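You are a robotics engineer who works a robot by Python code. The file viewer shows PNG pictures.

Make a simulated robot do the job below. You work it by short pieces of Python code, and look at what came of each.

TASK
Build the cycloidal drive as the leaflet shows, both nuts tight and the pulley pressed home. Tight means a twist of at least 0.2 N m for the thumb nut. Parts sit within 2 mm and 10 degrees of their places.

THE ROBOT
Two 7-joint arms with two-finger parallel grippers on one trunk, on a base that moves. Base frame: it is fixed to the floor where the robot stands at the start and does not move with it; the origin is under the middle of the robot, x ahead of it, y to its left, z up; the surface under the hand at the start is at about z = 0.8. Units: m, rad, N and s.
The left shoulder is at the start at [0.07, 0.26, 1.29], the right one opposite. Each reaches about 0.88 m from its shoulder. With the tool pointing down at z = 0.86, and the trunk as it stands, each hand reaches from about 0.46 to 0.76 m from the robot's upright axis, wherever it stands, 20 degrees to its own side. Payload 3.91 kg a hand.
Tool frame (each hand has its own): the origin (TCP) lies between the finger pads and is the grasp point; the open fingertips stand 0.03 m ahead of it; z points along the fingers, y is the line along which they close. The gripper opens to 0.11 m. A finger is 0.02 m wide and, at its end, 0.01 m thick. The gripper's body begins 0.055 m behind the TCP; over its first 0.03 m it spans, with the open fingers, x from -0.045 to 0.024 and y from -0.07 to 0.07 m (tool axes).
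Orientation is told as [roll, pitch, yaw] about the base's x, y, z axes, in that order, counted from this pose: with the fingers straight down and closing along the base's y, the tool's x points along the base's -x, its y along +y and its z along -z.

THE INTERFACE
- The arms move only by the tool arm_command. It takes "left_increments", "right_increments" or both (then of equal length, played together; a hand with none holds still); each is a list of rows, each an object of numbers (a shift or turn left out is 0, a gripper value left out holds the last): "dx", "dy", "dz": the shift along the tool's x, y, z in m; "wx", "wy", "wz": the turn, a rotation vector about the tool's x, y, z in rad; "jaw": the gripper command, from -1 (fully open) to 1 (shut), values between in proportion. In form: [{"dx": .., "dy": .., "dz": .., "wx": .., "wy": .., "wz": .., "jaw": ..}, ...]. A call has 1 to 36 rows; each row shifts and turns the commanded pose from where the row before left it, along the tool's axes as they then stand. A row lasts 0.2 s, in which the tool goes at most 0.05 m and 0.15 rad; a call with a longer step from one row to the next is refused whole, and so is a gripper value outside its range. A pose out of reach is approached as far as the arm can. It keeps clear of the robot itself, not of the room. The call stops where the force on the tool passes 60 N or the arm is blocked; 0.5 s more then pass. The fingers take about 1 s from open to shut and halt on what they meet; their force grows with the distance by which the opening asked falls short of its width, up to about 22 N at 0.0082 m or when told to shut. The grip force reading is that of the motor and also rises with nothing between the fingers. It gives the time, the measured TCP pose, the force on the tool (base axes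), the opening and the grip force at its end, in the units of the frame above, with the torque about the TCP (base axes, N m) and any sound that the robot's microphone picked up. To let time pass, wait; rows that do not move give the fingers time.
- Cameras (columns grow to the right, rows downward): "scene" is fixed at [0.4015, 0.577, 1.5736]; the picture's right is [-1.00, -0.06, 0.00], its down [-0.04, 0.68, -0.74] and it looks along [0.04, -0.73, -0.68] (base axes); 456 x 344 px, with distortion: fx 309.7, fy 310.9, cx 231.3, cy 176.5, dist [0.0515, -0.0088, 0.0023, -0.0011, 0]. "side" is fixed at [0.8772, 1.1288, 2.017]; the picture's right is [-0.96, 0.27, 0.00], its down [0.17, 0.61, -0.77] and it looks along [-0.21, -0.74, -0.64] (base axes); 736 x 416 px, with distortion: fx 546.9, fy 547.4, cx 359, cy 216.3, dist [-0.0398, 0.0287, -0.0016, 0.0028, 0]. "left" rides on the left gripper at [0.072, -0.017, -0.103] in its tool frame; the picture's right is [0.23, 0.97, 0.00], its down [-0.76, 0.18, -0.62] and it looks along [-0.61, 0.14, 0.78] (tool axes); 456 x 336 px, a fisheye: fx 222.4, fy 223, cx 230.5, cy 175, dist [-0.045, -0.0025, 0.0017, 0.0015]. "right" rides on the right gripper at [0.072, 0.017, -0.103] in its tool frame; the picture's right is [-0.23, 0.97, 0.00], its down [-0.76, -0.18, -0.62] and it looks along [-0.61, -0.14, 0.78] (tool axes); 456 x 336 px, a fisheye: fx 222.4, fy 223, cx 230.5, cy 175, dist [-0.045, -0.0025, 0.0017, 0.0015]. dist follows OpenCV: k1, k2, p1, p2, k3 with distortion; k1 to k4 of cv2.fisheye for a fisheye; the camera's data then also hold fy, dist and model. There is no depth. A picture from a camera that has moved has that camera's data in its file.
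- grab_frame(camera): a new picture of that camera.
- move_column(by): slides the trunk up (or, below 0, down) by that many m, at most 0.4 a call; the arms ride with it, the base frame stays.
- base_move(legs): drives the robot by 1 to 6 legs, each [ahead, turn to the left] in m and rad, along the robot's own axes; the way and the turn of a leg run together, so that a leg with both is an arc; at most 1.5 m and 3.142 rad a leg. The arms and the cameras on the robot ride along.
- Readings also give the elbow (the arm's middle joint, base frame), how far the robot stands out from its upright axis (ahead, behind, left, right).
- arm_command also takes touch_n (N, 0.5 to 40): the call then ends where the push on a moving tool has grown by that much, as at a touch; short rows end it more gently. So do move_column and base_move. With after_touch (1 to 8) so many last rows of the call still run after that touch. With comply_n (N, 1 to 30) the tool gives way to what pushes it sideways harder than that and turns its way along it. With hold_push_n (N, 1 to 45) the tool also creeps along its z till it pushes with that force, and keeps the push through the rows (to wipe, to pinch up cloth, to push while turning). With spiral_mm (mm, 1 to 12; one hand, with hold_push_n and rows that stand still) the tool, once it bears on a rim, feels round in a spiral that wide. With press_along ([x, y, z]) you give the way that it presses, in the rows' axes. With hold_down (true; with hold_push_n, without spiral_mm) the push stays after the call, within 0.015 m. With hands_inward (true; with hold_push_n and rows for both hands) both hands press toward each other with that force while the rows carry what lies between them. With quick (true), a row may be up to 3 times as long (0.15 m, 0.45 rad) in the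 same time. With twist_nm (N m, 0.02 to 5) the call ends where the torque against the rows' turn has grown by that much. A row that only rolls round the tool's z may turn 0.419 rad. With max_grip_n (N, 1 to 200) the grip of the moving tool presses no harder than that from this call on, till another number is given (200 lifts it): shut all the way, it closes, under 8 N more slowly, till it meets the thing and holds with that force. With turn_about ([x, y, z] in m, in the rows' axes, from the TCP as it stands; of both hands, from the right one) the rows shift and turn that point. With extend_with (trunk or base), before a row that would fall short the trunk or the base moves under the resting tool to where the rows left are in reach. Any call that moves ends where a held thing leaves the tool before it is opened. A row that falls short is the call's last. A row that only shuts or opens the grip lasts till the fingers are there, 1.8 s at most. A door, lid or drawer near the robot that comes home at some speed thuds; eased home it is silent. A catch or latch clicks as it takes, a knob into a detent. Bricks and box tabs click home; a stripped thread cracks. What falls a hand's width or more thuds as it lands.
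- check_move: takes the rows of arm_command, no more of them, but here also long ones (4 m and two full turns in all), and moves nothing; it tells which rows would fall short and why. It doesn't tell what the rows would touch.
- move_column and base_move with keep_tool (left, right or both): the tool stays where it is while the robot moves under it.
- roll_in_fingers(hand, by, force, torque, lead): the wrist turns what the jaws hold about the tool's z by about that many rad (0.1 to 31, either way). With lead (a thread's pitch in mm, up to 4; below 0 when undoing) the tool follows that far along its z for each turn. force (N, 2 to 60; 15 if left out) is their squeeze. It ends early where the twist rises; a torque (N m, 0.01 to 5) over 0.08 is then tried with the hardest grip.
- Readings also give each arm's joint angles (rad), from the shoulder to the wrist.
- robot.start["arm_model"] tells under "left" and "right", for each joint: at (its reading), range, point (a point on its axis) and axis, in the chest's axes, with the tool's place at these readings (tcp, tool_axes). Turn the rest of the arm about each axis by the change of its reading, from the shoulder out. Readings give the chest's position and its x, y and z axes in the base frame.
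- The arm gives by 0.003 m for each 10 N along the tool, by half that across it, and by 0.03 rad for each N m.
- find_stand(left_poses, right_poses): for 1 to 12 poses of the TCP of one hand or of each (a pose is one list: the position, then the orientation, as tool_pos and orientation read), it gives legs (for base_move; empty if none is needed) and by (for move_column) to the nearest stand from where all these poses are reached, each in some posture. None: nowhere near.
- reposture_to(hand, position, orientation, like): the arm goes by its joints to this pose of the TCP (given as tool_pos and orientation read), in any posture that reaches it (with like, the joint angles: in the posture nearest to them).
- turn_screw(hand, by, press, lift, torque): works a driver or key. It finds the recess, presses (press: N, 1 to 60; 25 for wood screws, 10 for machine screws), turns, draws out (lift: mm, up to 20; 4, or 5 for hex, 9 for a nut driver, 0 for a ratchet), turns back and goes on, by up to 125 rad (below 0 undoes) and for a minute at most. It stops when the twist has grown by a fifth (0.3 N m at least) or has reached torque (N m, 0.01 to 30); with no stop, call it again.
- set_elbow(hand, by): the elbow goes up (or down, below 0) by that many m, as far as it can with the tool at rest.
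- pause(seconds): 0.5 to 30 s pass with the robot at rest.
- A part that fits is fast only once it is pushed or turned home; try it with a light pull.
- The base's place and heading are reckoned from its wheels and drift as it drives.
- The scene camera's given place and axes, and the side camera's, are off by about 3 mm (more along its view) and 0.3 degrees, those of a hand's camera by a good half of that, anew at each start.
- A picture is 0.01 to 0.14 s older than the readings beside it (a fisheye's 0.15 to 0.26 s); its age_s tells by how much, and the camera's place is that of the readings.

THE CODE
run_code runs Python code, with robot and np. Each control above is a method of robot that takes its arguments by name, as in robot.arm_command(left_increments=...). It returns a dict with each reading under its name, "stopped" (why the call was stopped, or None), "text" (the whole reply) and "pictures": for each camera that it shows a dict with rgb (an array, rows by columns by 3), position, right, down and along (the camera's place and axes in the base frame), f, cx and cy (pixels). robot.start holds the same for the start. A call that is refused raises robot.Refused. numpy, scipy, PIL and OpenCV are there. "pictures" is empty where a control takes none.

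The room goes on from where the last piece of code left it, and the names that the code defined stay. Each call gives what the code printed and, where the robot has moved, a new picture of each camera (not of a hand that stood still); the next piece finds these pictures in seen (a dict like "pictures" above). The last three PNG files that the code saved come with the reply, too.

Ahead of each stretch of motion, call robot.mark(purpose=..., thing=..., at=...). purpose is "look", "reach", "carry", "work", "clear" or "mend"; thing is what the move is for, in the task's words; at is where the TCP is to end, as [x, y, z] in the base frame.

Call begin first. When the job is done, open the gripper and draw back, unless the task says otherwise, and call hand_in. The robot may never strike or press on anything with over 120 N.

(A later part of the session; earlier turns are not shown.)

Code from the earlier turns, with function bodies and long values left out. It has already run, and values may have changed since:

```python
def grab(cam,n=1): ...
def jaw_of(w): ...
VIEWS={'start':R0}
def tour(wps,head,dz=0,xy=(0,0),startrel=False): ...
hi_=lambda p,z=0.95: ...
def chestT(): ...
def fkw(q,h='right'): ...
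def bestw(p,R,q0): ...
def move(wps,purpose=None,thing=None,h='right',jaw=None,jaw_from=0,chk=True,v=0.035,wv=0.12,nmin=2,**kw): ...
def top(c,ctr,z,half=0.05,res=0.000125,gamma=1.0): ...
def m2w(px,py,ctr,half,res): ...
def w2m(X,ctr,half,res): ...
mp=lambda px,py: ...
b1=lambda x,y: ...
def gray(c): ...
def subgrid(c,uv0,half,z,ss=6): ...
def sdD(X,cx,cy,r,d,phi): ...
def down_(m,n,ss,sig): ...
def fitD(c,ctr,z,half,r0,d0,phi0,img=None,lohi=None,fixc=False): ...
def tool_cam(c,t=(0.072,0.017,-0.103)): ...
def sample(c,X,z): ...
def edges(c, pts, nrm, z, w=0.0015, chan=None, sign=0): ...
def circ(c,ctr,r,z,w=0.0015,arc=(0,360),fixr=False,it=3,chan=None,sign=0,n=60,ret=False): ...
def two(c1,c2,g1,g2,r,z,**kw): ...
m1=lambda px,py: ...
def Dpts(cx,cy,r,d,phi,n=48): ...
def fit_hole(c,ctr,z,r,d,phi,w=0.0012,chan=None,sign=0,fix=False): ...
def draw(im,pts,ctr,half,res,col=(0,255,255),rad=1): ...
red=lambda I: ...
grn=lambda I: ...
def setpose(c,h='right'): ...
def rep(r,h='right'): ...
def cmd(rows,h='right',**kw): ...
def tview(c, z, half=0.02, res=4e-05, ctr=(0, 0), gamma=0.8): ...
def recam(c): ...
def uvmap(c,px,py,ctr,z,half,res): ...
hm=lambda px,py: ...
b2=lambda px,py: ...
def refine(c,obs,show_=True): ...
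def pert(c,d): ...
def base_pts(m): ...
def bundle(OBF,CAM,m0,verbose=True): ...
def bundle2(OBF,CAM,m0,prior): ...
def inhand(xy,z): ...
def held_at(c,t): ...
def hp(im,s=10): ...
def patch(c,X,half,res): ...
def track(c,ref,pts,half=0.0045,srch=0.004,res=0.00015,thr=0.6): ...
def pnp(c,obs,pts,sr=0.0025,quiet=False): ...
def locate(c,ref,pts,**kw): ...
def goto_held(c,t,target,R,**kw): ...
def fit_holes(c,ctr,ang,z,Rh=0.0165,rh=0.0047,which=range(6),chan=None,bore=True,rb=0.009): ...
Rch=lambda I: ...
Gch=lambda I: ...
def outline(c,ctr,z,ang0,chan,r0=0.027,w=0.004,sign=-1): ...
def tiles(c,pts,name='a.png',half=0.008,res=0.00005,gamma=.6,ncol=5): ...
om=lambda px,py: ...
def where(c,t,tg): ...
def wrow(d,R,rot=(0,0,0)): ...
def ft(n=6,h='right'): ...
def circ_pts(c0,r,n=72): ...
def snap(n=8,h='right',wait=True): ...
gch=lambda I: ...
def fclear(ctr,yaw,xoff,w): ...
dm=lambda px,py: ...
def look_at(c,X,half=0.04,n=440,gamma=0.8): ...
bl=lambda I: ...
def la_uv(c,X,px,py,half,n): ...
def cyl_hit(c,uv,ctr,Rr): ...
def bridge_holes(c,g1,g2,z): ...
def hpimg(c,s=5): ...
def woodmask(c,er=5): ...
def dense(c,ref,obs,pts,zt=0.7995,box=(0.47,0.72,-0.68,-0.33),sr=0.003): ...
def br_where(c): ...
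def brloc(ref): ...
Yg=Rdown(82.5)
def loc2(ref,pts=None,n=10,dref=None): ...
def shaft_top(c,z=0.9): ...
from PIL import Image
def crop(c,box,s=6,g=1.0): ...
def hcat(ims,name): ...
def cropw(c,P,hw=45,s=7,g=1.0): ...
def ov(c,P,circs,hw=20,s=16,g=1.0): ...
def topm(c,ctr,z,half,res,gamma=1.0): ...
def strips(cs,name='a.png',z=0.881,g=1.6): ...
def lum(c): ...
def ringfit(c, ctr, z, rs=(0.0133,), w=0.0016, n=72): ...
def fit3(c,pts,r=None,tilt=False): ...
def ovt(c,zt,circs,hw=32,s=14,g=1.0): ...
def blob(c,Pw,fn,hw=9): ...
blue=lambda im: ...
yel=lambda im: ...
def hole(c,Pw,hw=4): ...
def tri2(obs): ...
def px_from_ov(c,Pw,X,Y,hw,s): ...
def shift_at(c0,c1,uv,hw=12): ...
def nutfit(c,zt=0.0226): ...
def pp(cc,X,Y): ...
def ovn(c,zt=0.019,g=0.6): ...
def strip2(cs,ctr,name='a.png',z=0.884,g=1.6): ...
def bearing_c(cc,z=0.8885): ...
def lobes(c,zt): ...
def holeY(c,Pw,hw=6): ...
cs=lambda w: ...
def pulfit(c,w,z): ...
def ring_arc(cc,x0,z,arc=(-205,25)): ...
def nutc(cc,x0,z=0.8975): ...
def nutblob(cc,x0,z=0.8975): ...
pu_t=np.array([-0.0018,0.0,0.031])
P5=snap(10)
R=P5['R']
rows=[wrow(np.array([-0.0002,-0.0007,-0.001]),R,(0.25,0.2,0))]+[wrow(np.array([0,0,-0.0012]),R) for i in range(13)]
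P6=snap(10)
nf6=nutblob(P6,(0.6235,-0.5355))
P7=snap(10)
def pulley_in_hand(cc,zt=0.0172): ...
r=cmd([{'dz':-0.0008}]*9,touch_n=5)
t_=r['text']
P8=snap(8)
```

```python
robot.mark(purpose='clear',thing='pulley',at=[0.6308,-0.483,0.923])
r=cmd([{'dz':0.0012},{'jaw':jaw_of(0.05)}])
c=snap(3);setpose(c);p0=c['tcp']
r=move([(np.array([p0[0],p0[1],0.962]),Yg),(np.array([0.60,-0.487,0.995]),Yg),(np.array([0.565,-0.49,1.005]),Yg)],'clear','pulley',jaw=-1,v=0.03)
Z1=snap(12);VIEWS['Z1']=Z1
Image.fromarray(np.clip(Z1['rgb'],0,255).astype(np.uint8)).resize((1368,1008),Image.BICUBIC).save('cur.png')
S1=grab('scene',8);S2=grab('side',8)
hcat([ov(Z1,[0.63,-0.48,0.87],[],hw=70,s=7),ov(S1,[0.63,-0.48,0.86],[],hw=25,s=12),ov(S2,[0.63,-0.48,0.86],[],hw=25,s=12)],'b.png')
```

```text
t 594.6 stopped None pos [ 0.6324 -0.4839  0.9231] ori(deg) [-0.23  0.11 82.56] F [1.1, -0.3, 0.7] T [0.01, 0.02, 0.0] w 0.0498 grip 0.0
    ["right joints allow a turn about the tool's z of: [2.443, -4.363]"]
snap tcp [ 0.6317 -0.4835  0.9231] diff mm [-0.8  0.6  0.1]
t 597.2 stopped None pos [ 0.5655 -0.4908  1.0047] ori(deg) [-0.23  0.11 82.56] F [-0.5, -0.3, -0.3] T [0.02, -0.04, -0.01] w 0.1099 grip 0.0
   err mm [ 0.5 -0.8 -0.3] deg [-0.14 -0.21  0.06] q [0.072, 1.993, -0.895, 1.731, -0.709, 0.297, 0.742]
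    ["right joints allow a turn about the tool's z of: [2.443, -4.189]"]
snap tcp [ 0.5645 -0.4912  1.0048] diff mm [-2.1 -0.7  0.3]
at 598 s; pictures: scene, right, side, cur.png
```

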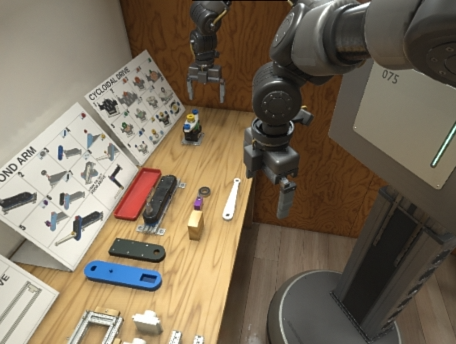

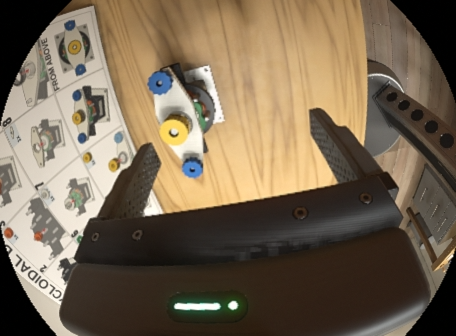

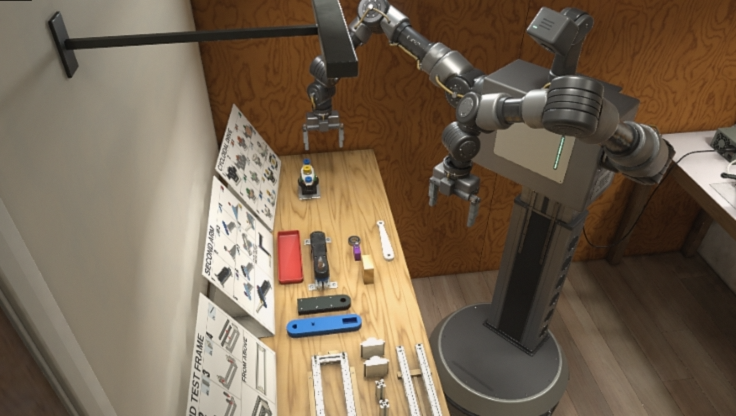

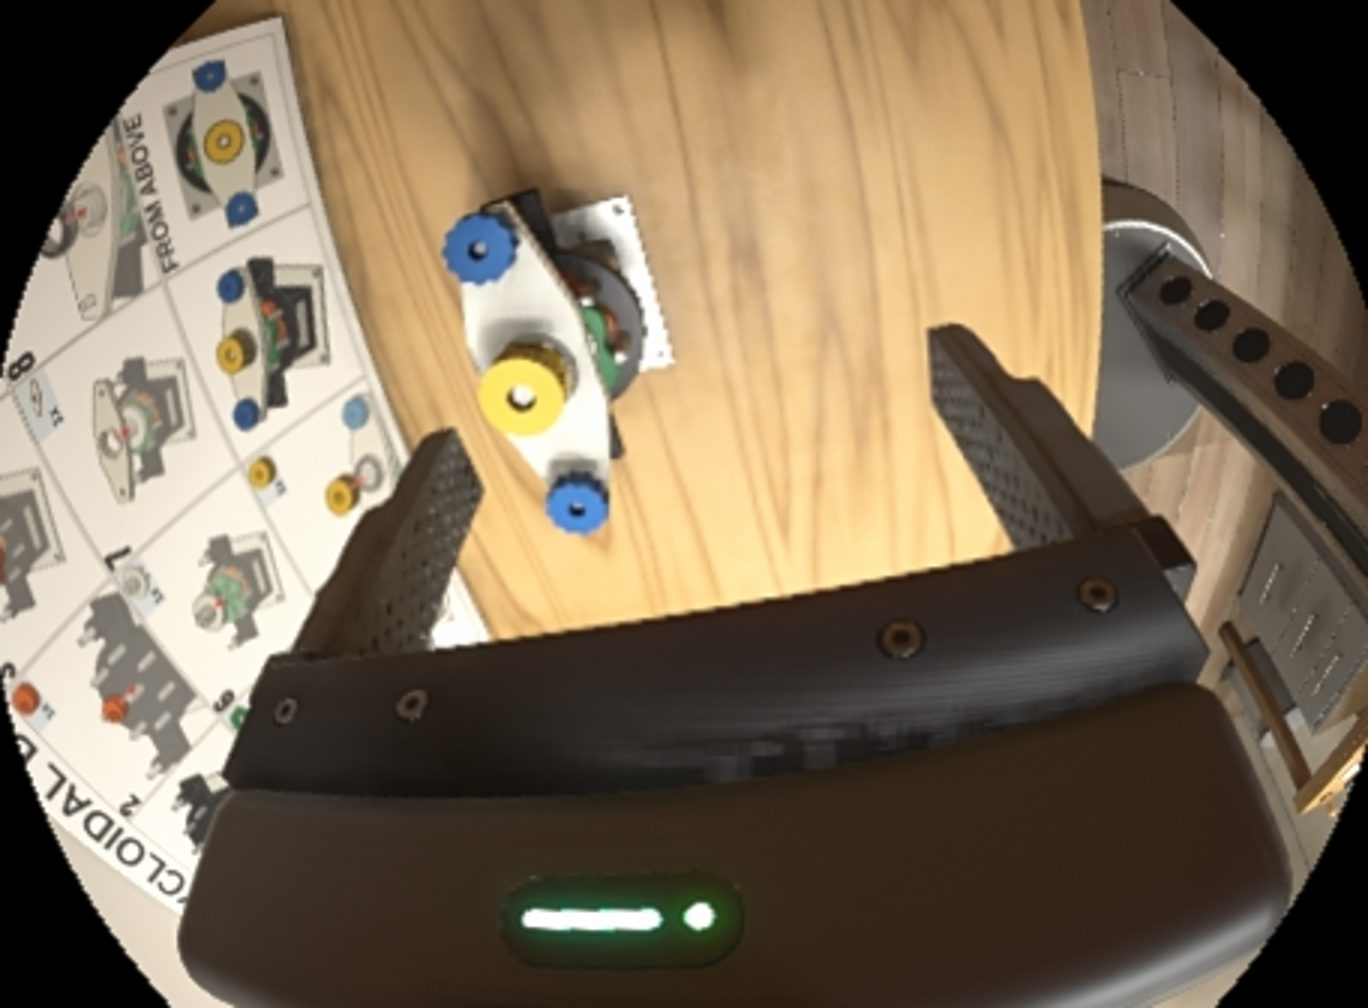

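```python
hcat([crop(Z1,(135,55,235,185),7),crop(Z1,(60,70,125,155),10),crop(Z1,(45,12,105,85),10)],'a.png')
s0=np.asarray(robot.start['pictures']['side']['rgb'],float);s1=np.asarray(S2['rgb'],float)
c0=np.asarray(robot.start['pictures']['scene']['rgb'],float);c1=np.asarray(S1['rgb'],float)
def cr(a,b,s): return Image.fromarray(np.clip(a[b[1]:b[3],b[0]:b[2]],0,255).astype(np.uint8)).resize(((b[2]-b[0])*s,(b[3]-b[1])*s),Image.LANCZOS)
hcat([cr(s0,(180,95,460,416),3),cr(s1,(180,95,460,416),3)],'b.png')
hcat([cr(c0,(0,40,270,344),3),cr(c1,(0,40,270,344),3)],'c.png')
```

```text
at 598 s; pictures: a.png, b.png, c.png
```

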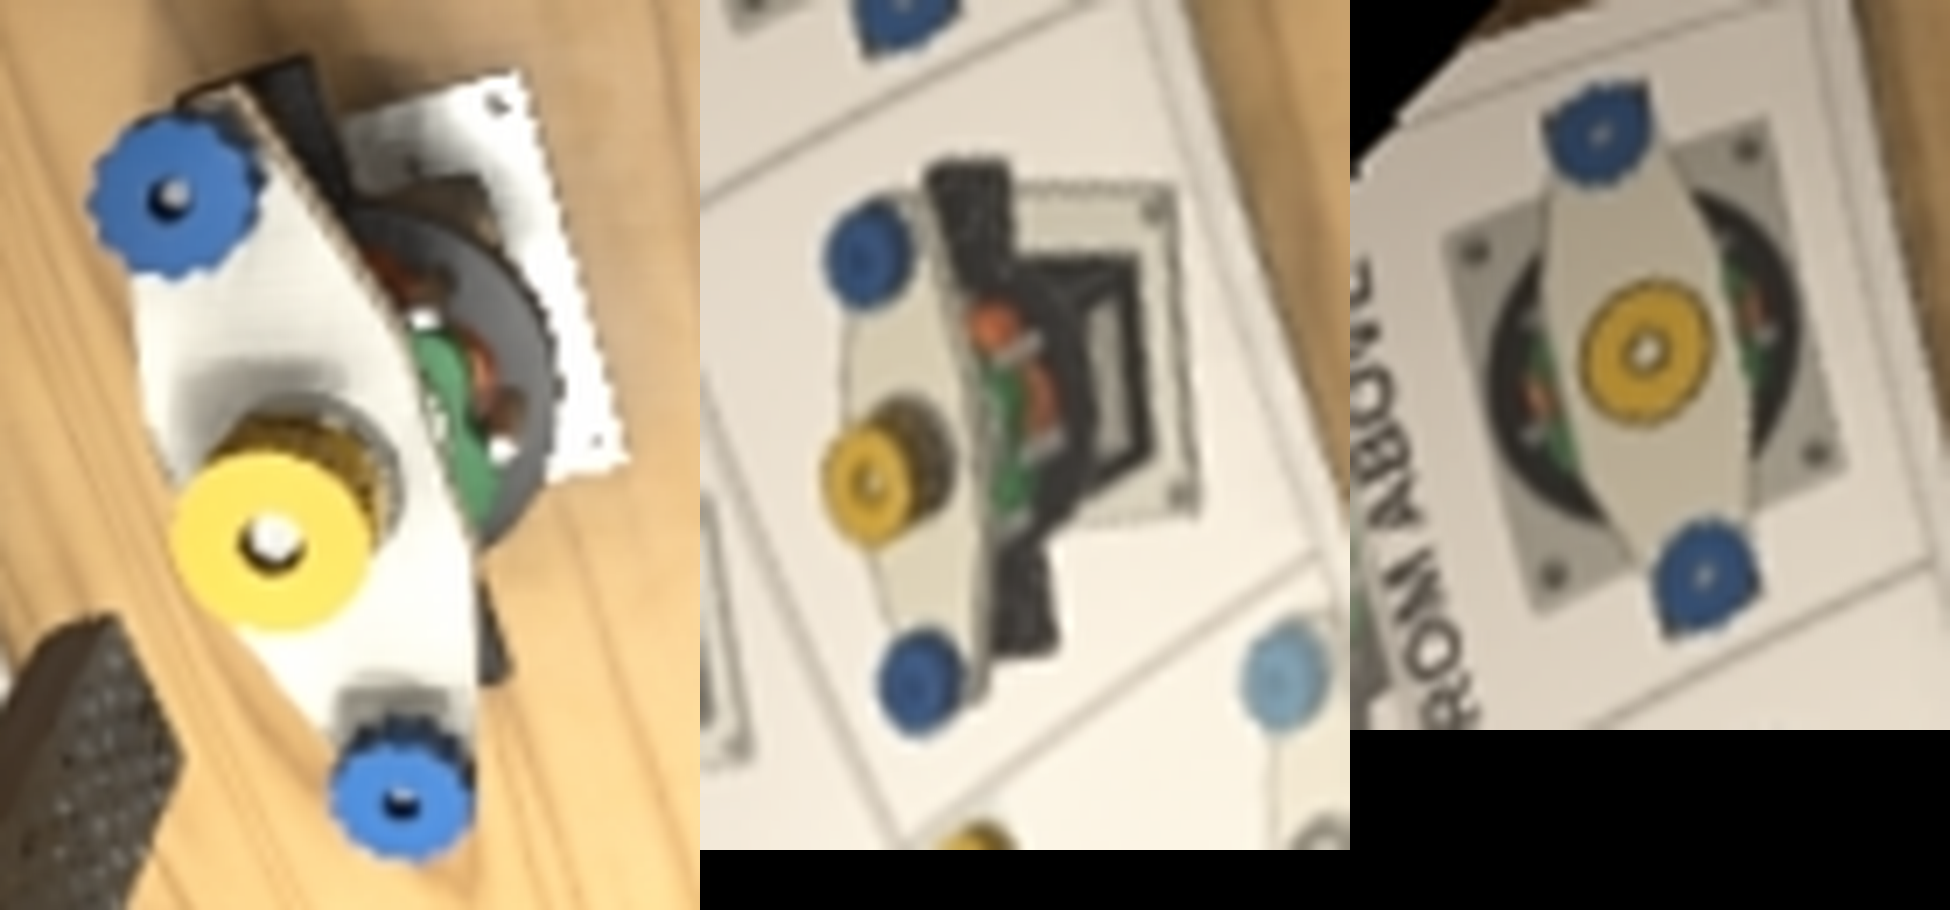

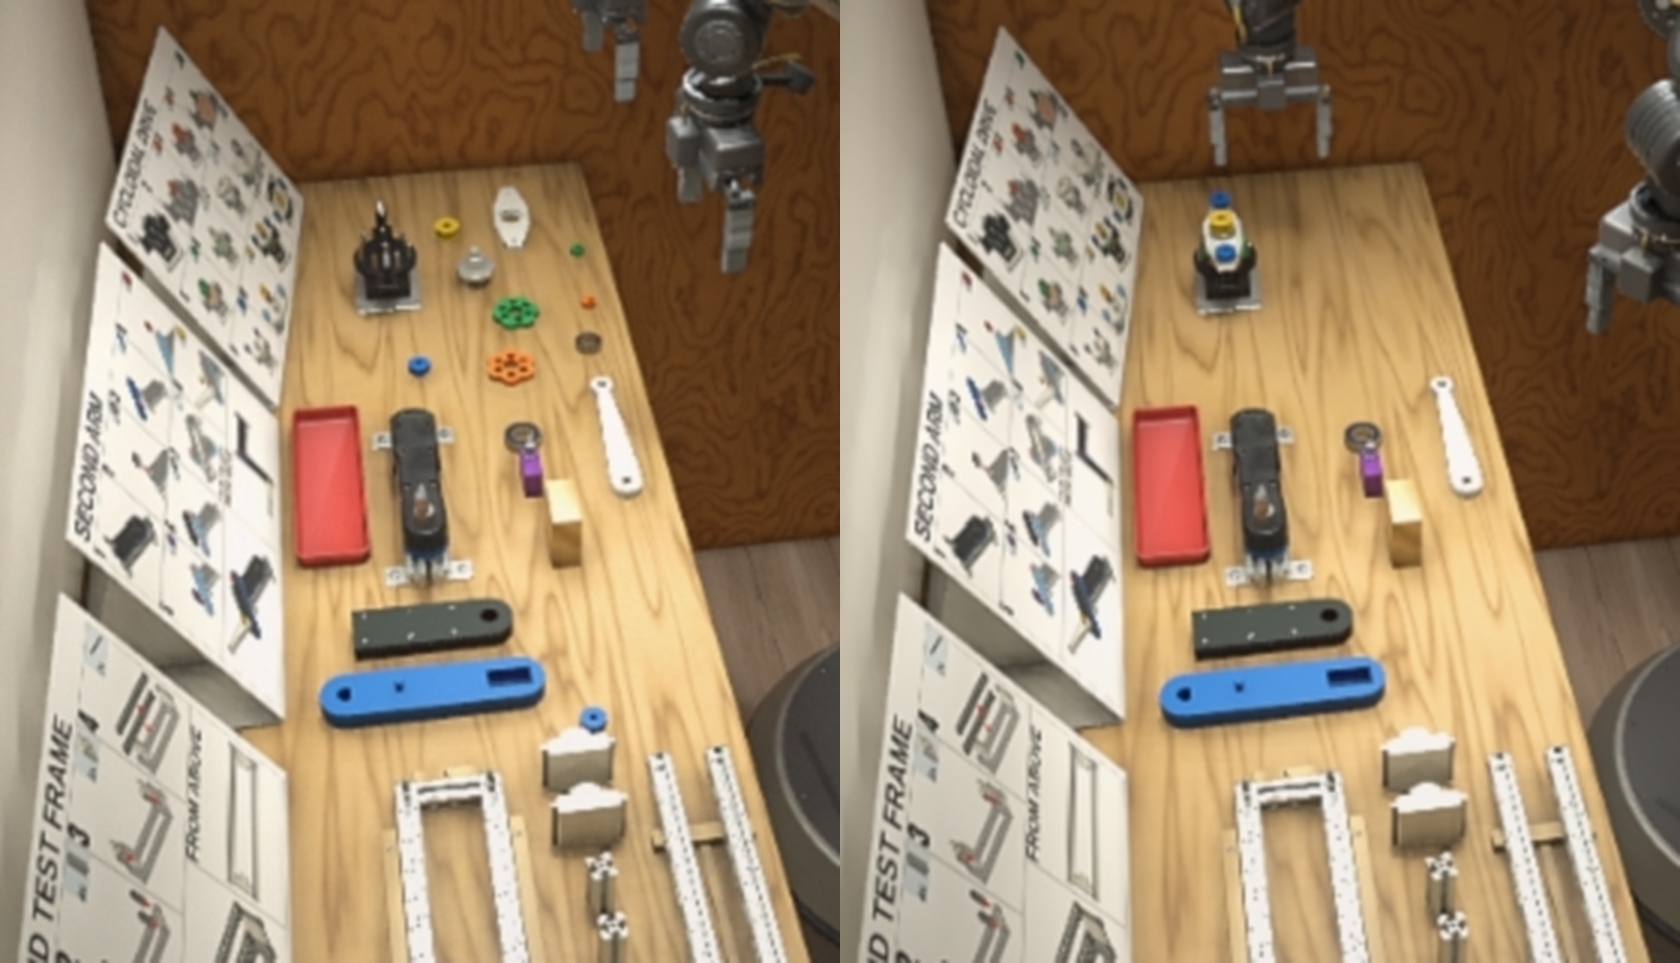

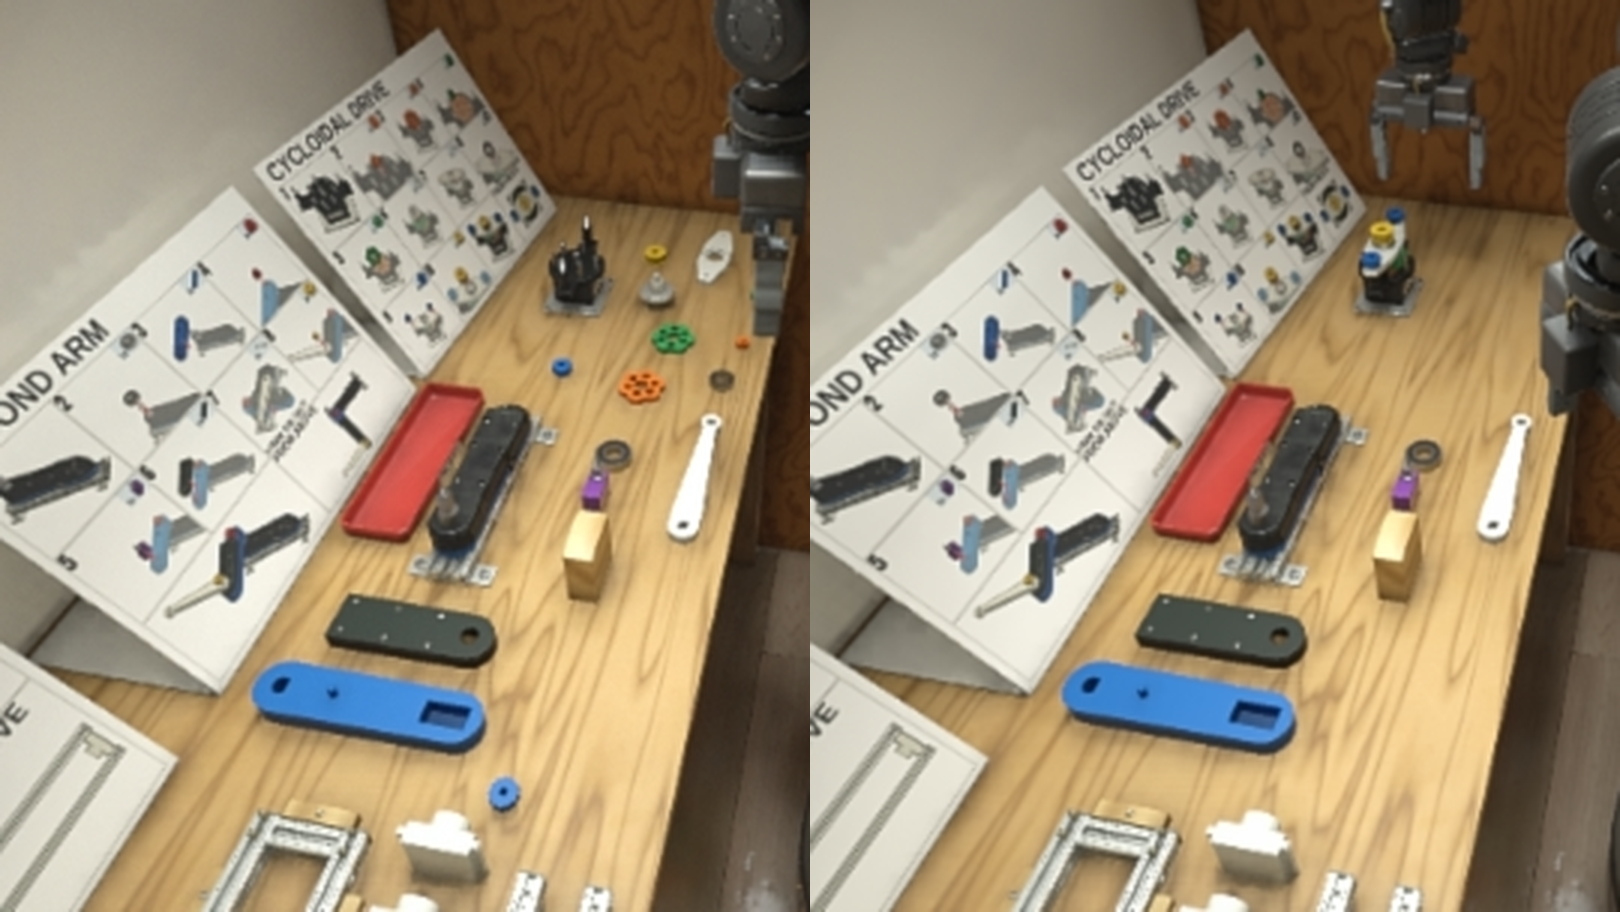

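Request:
hand_in()

```text
Handed in.
```

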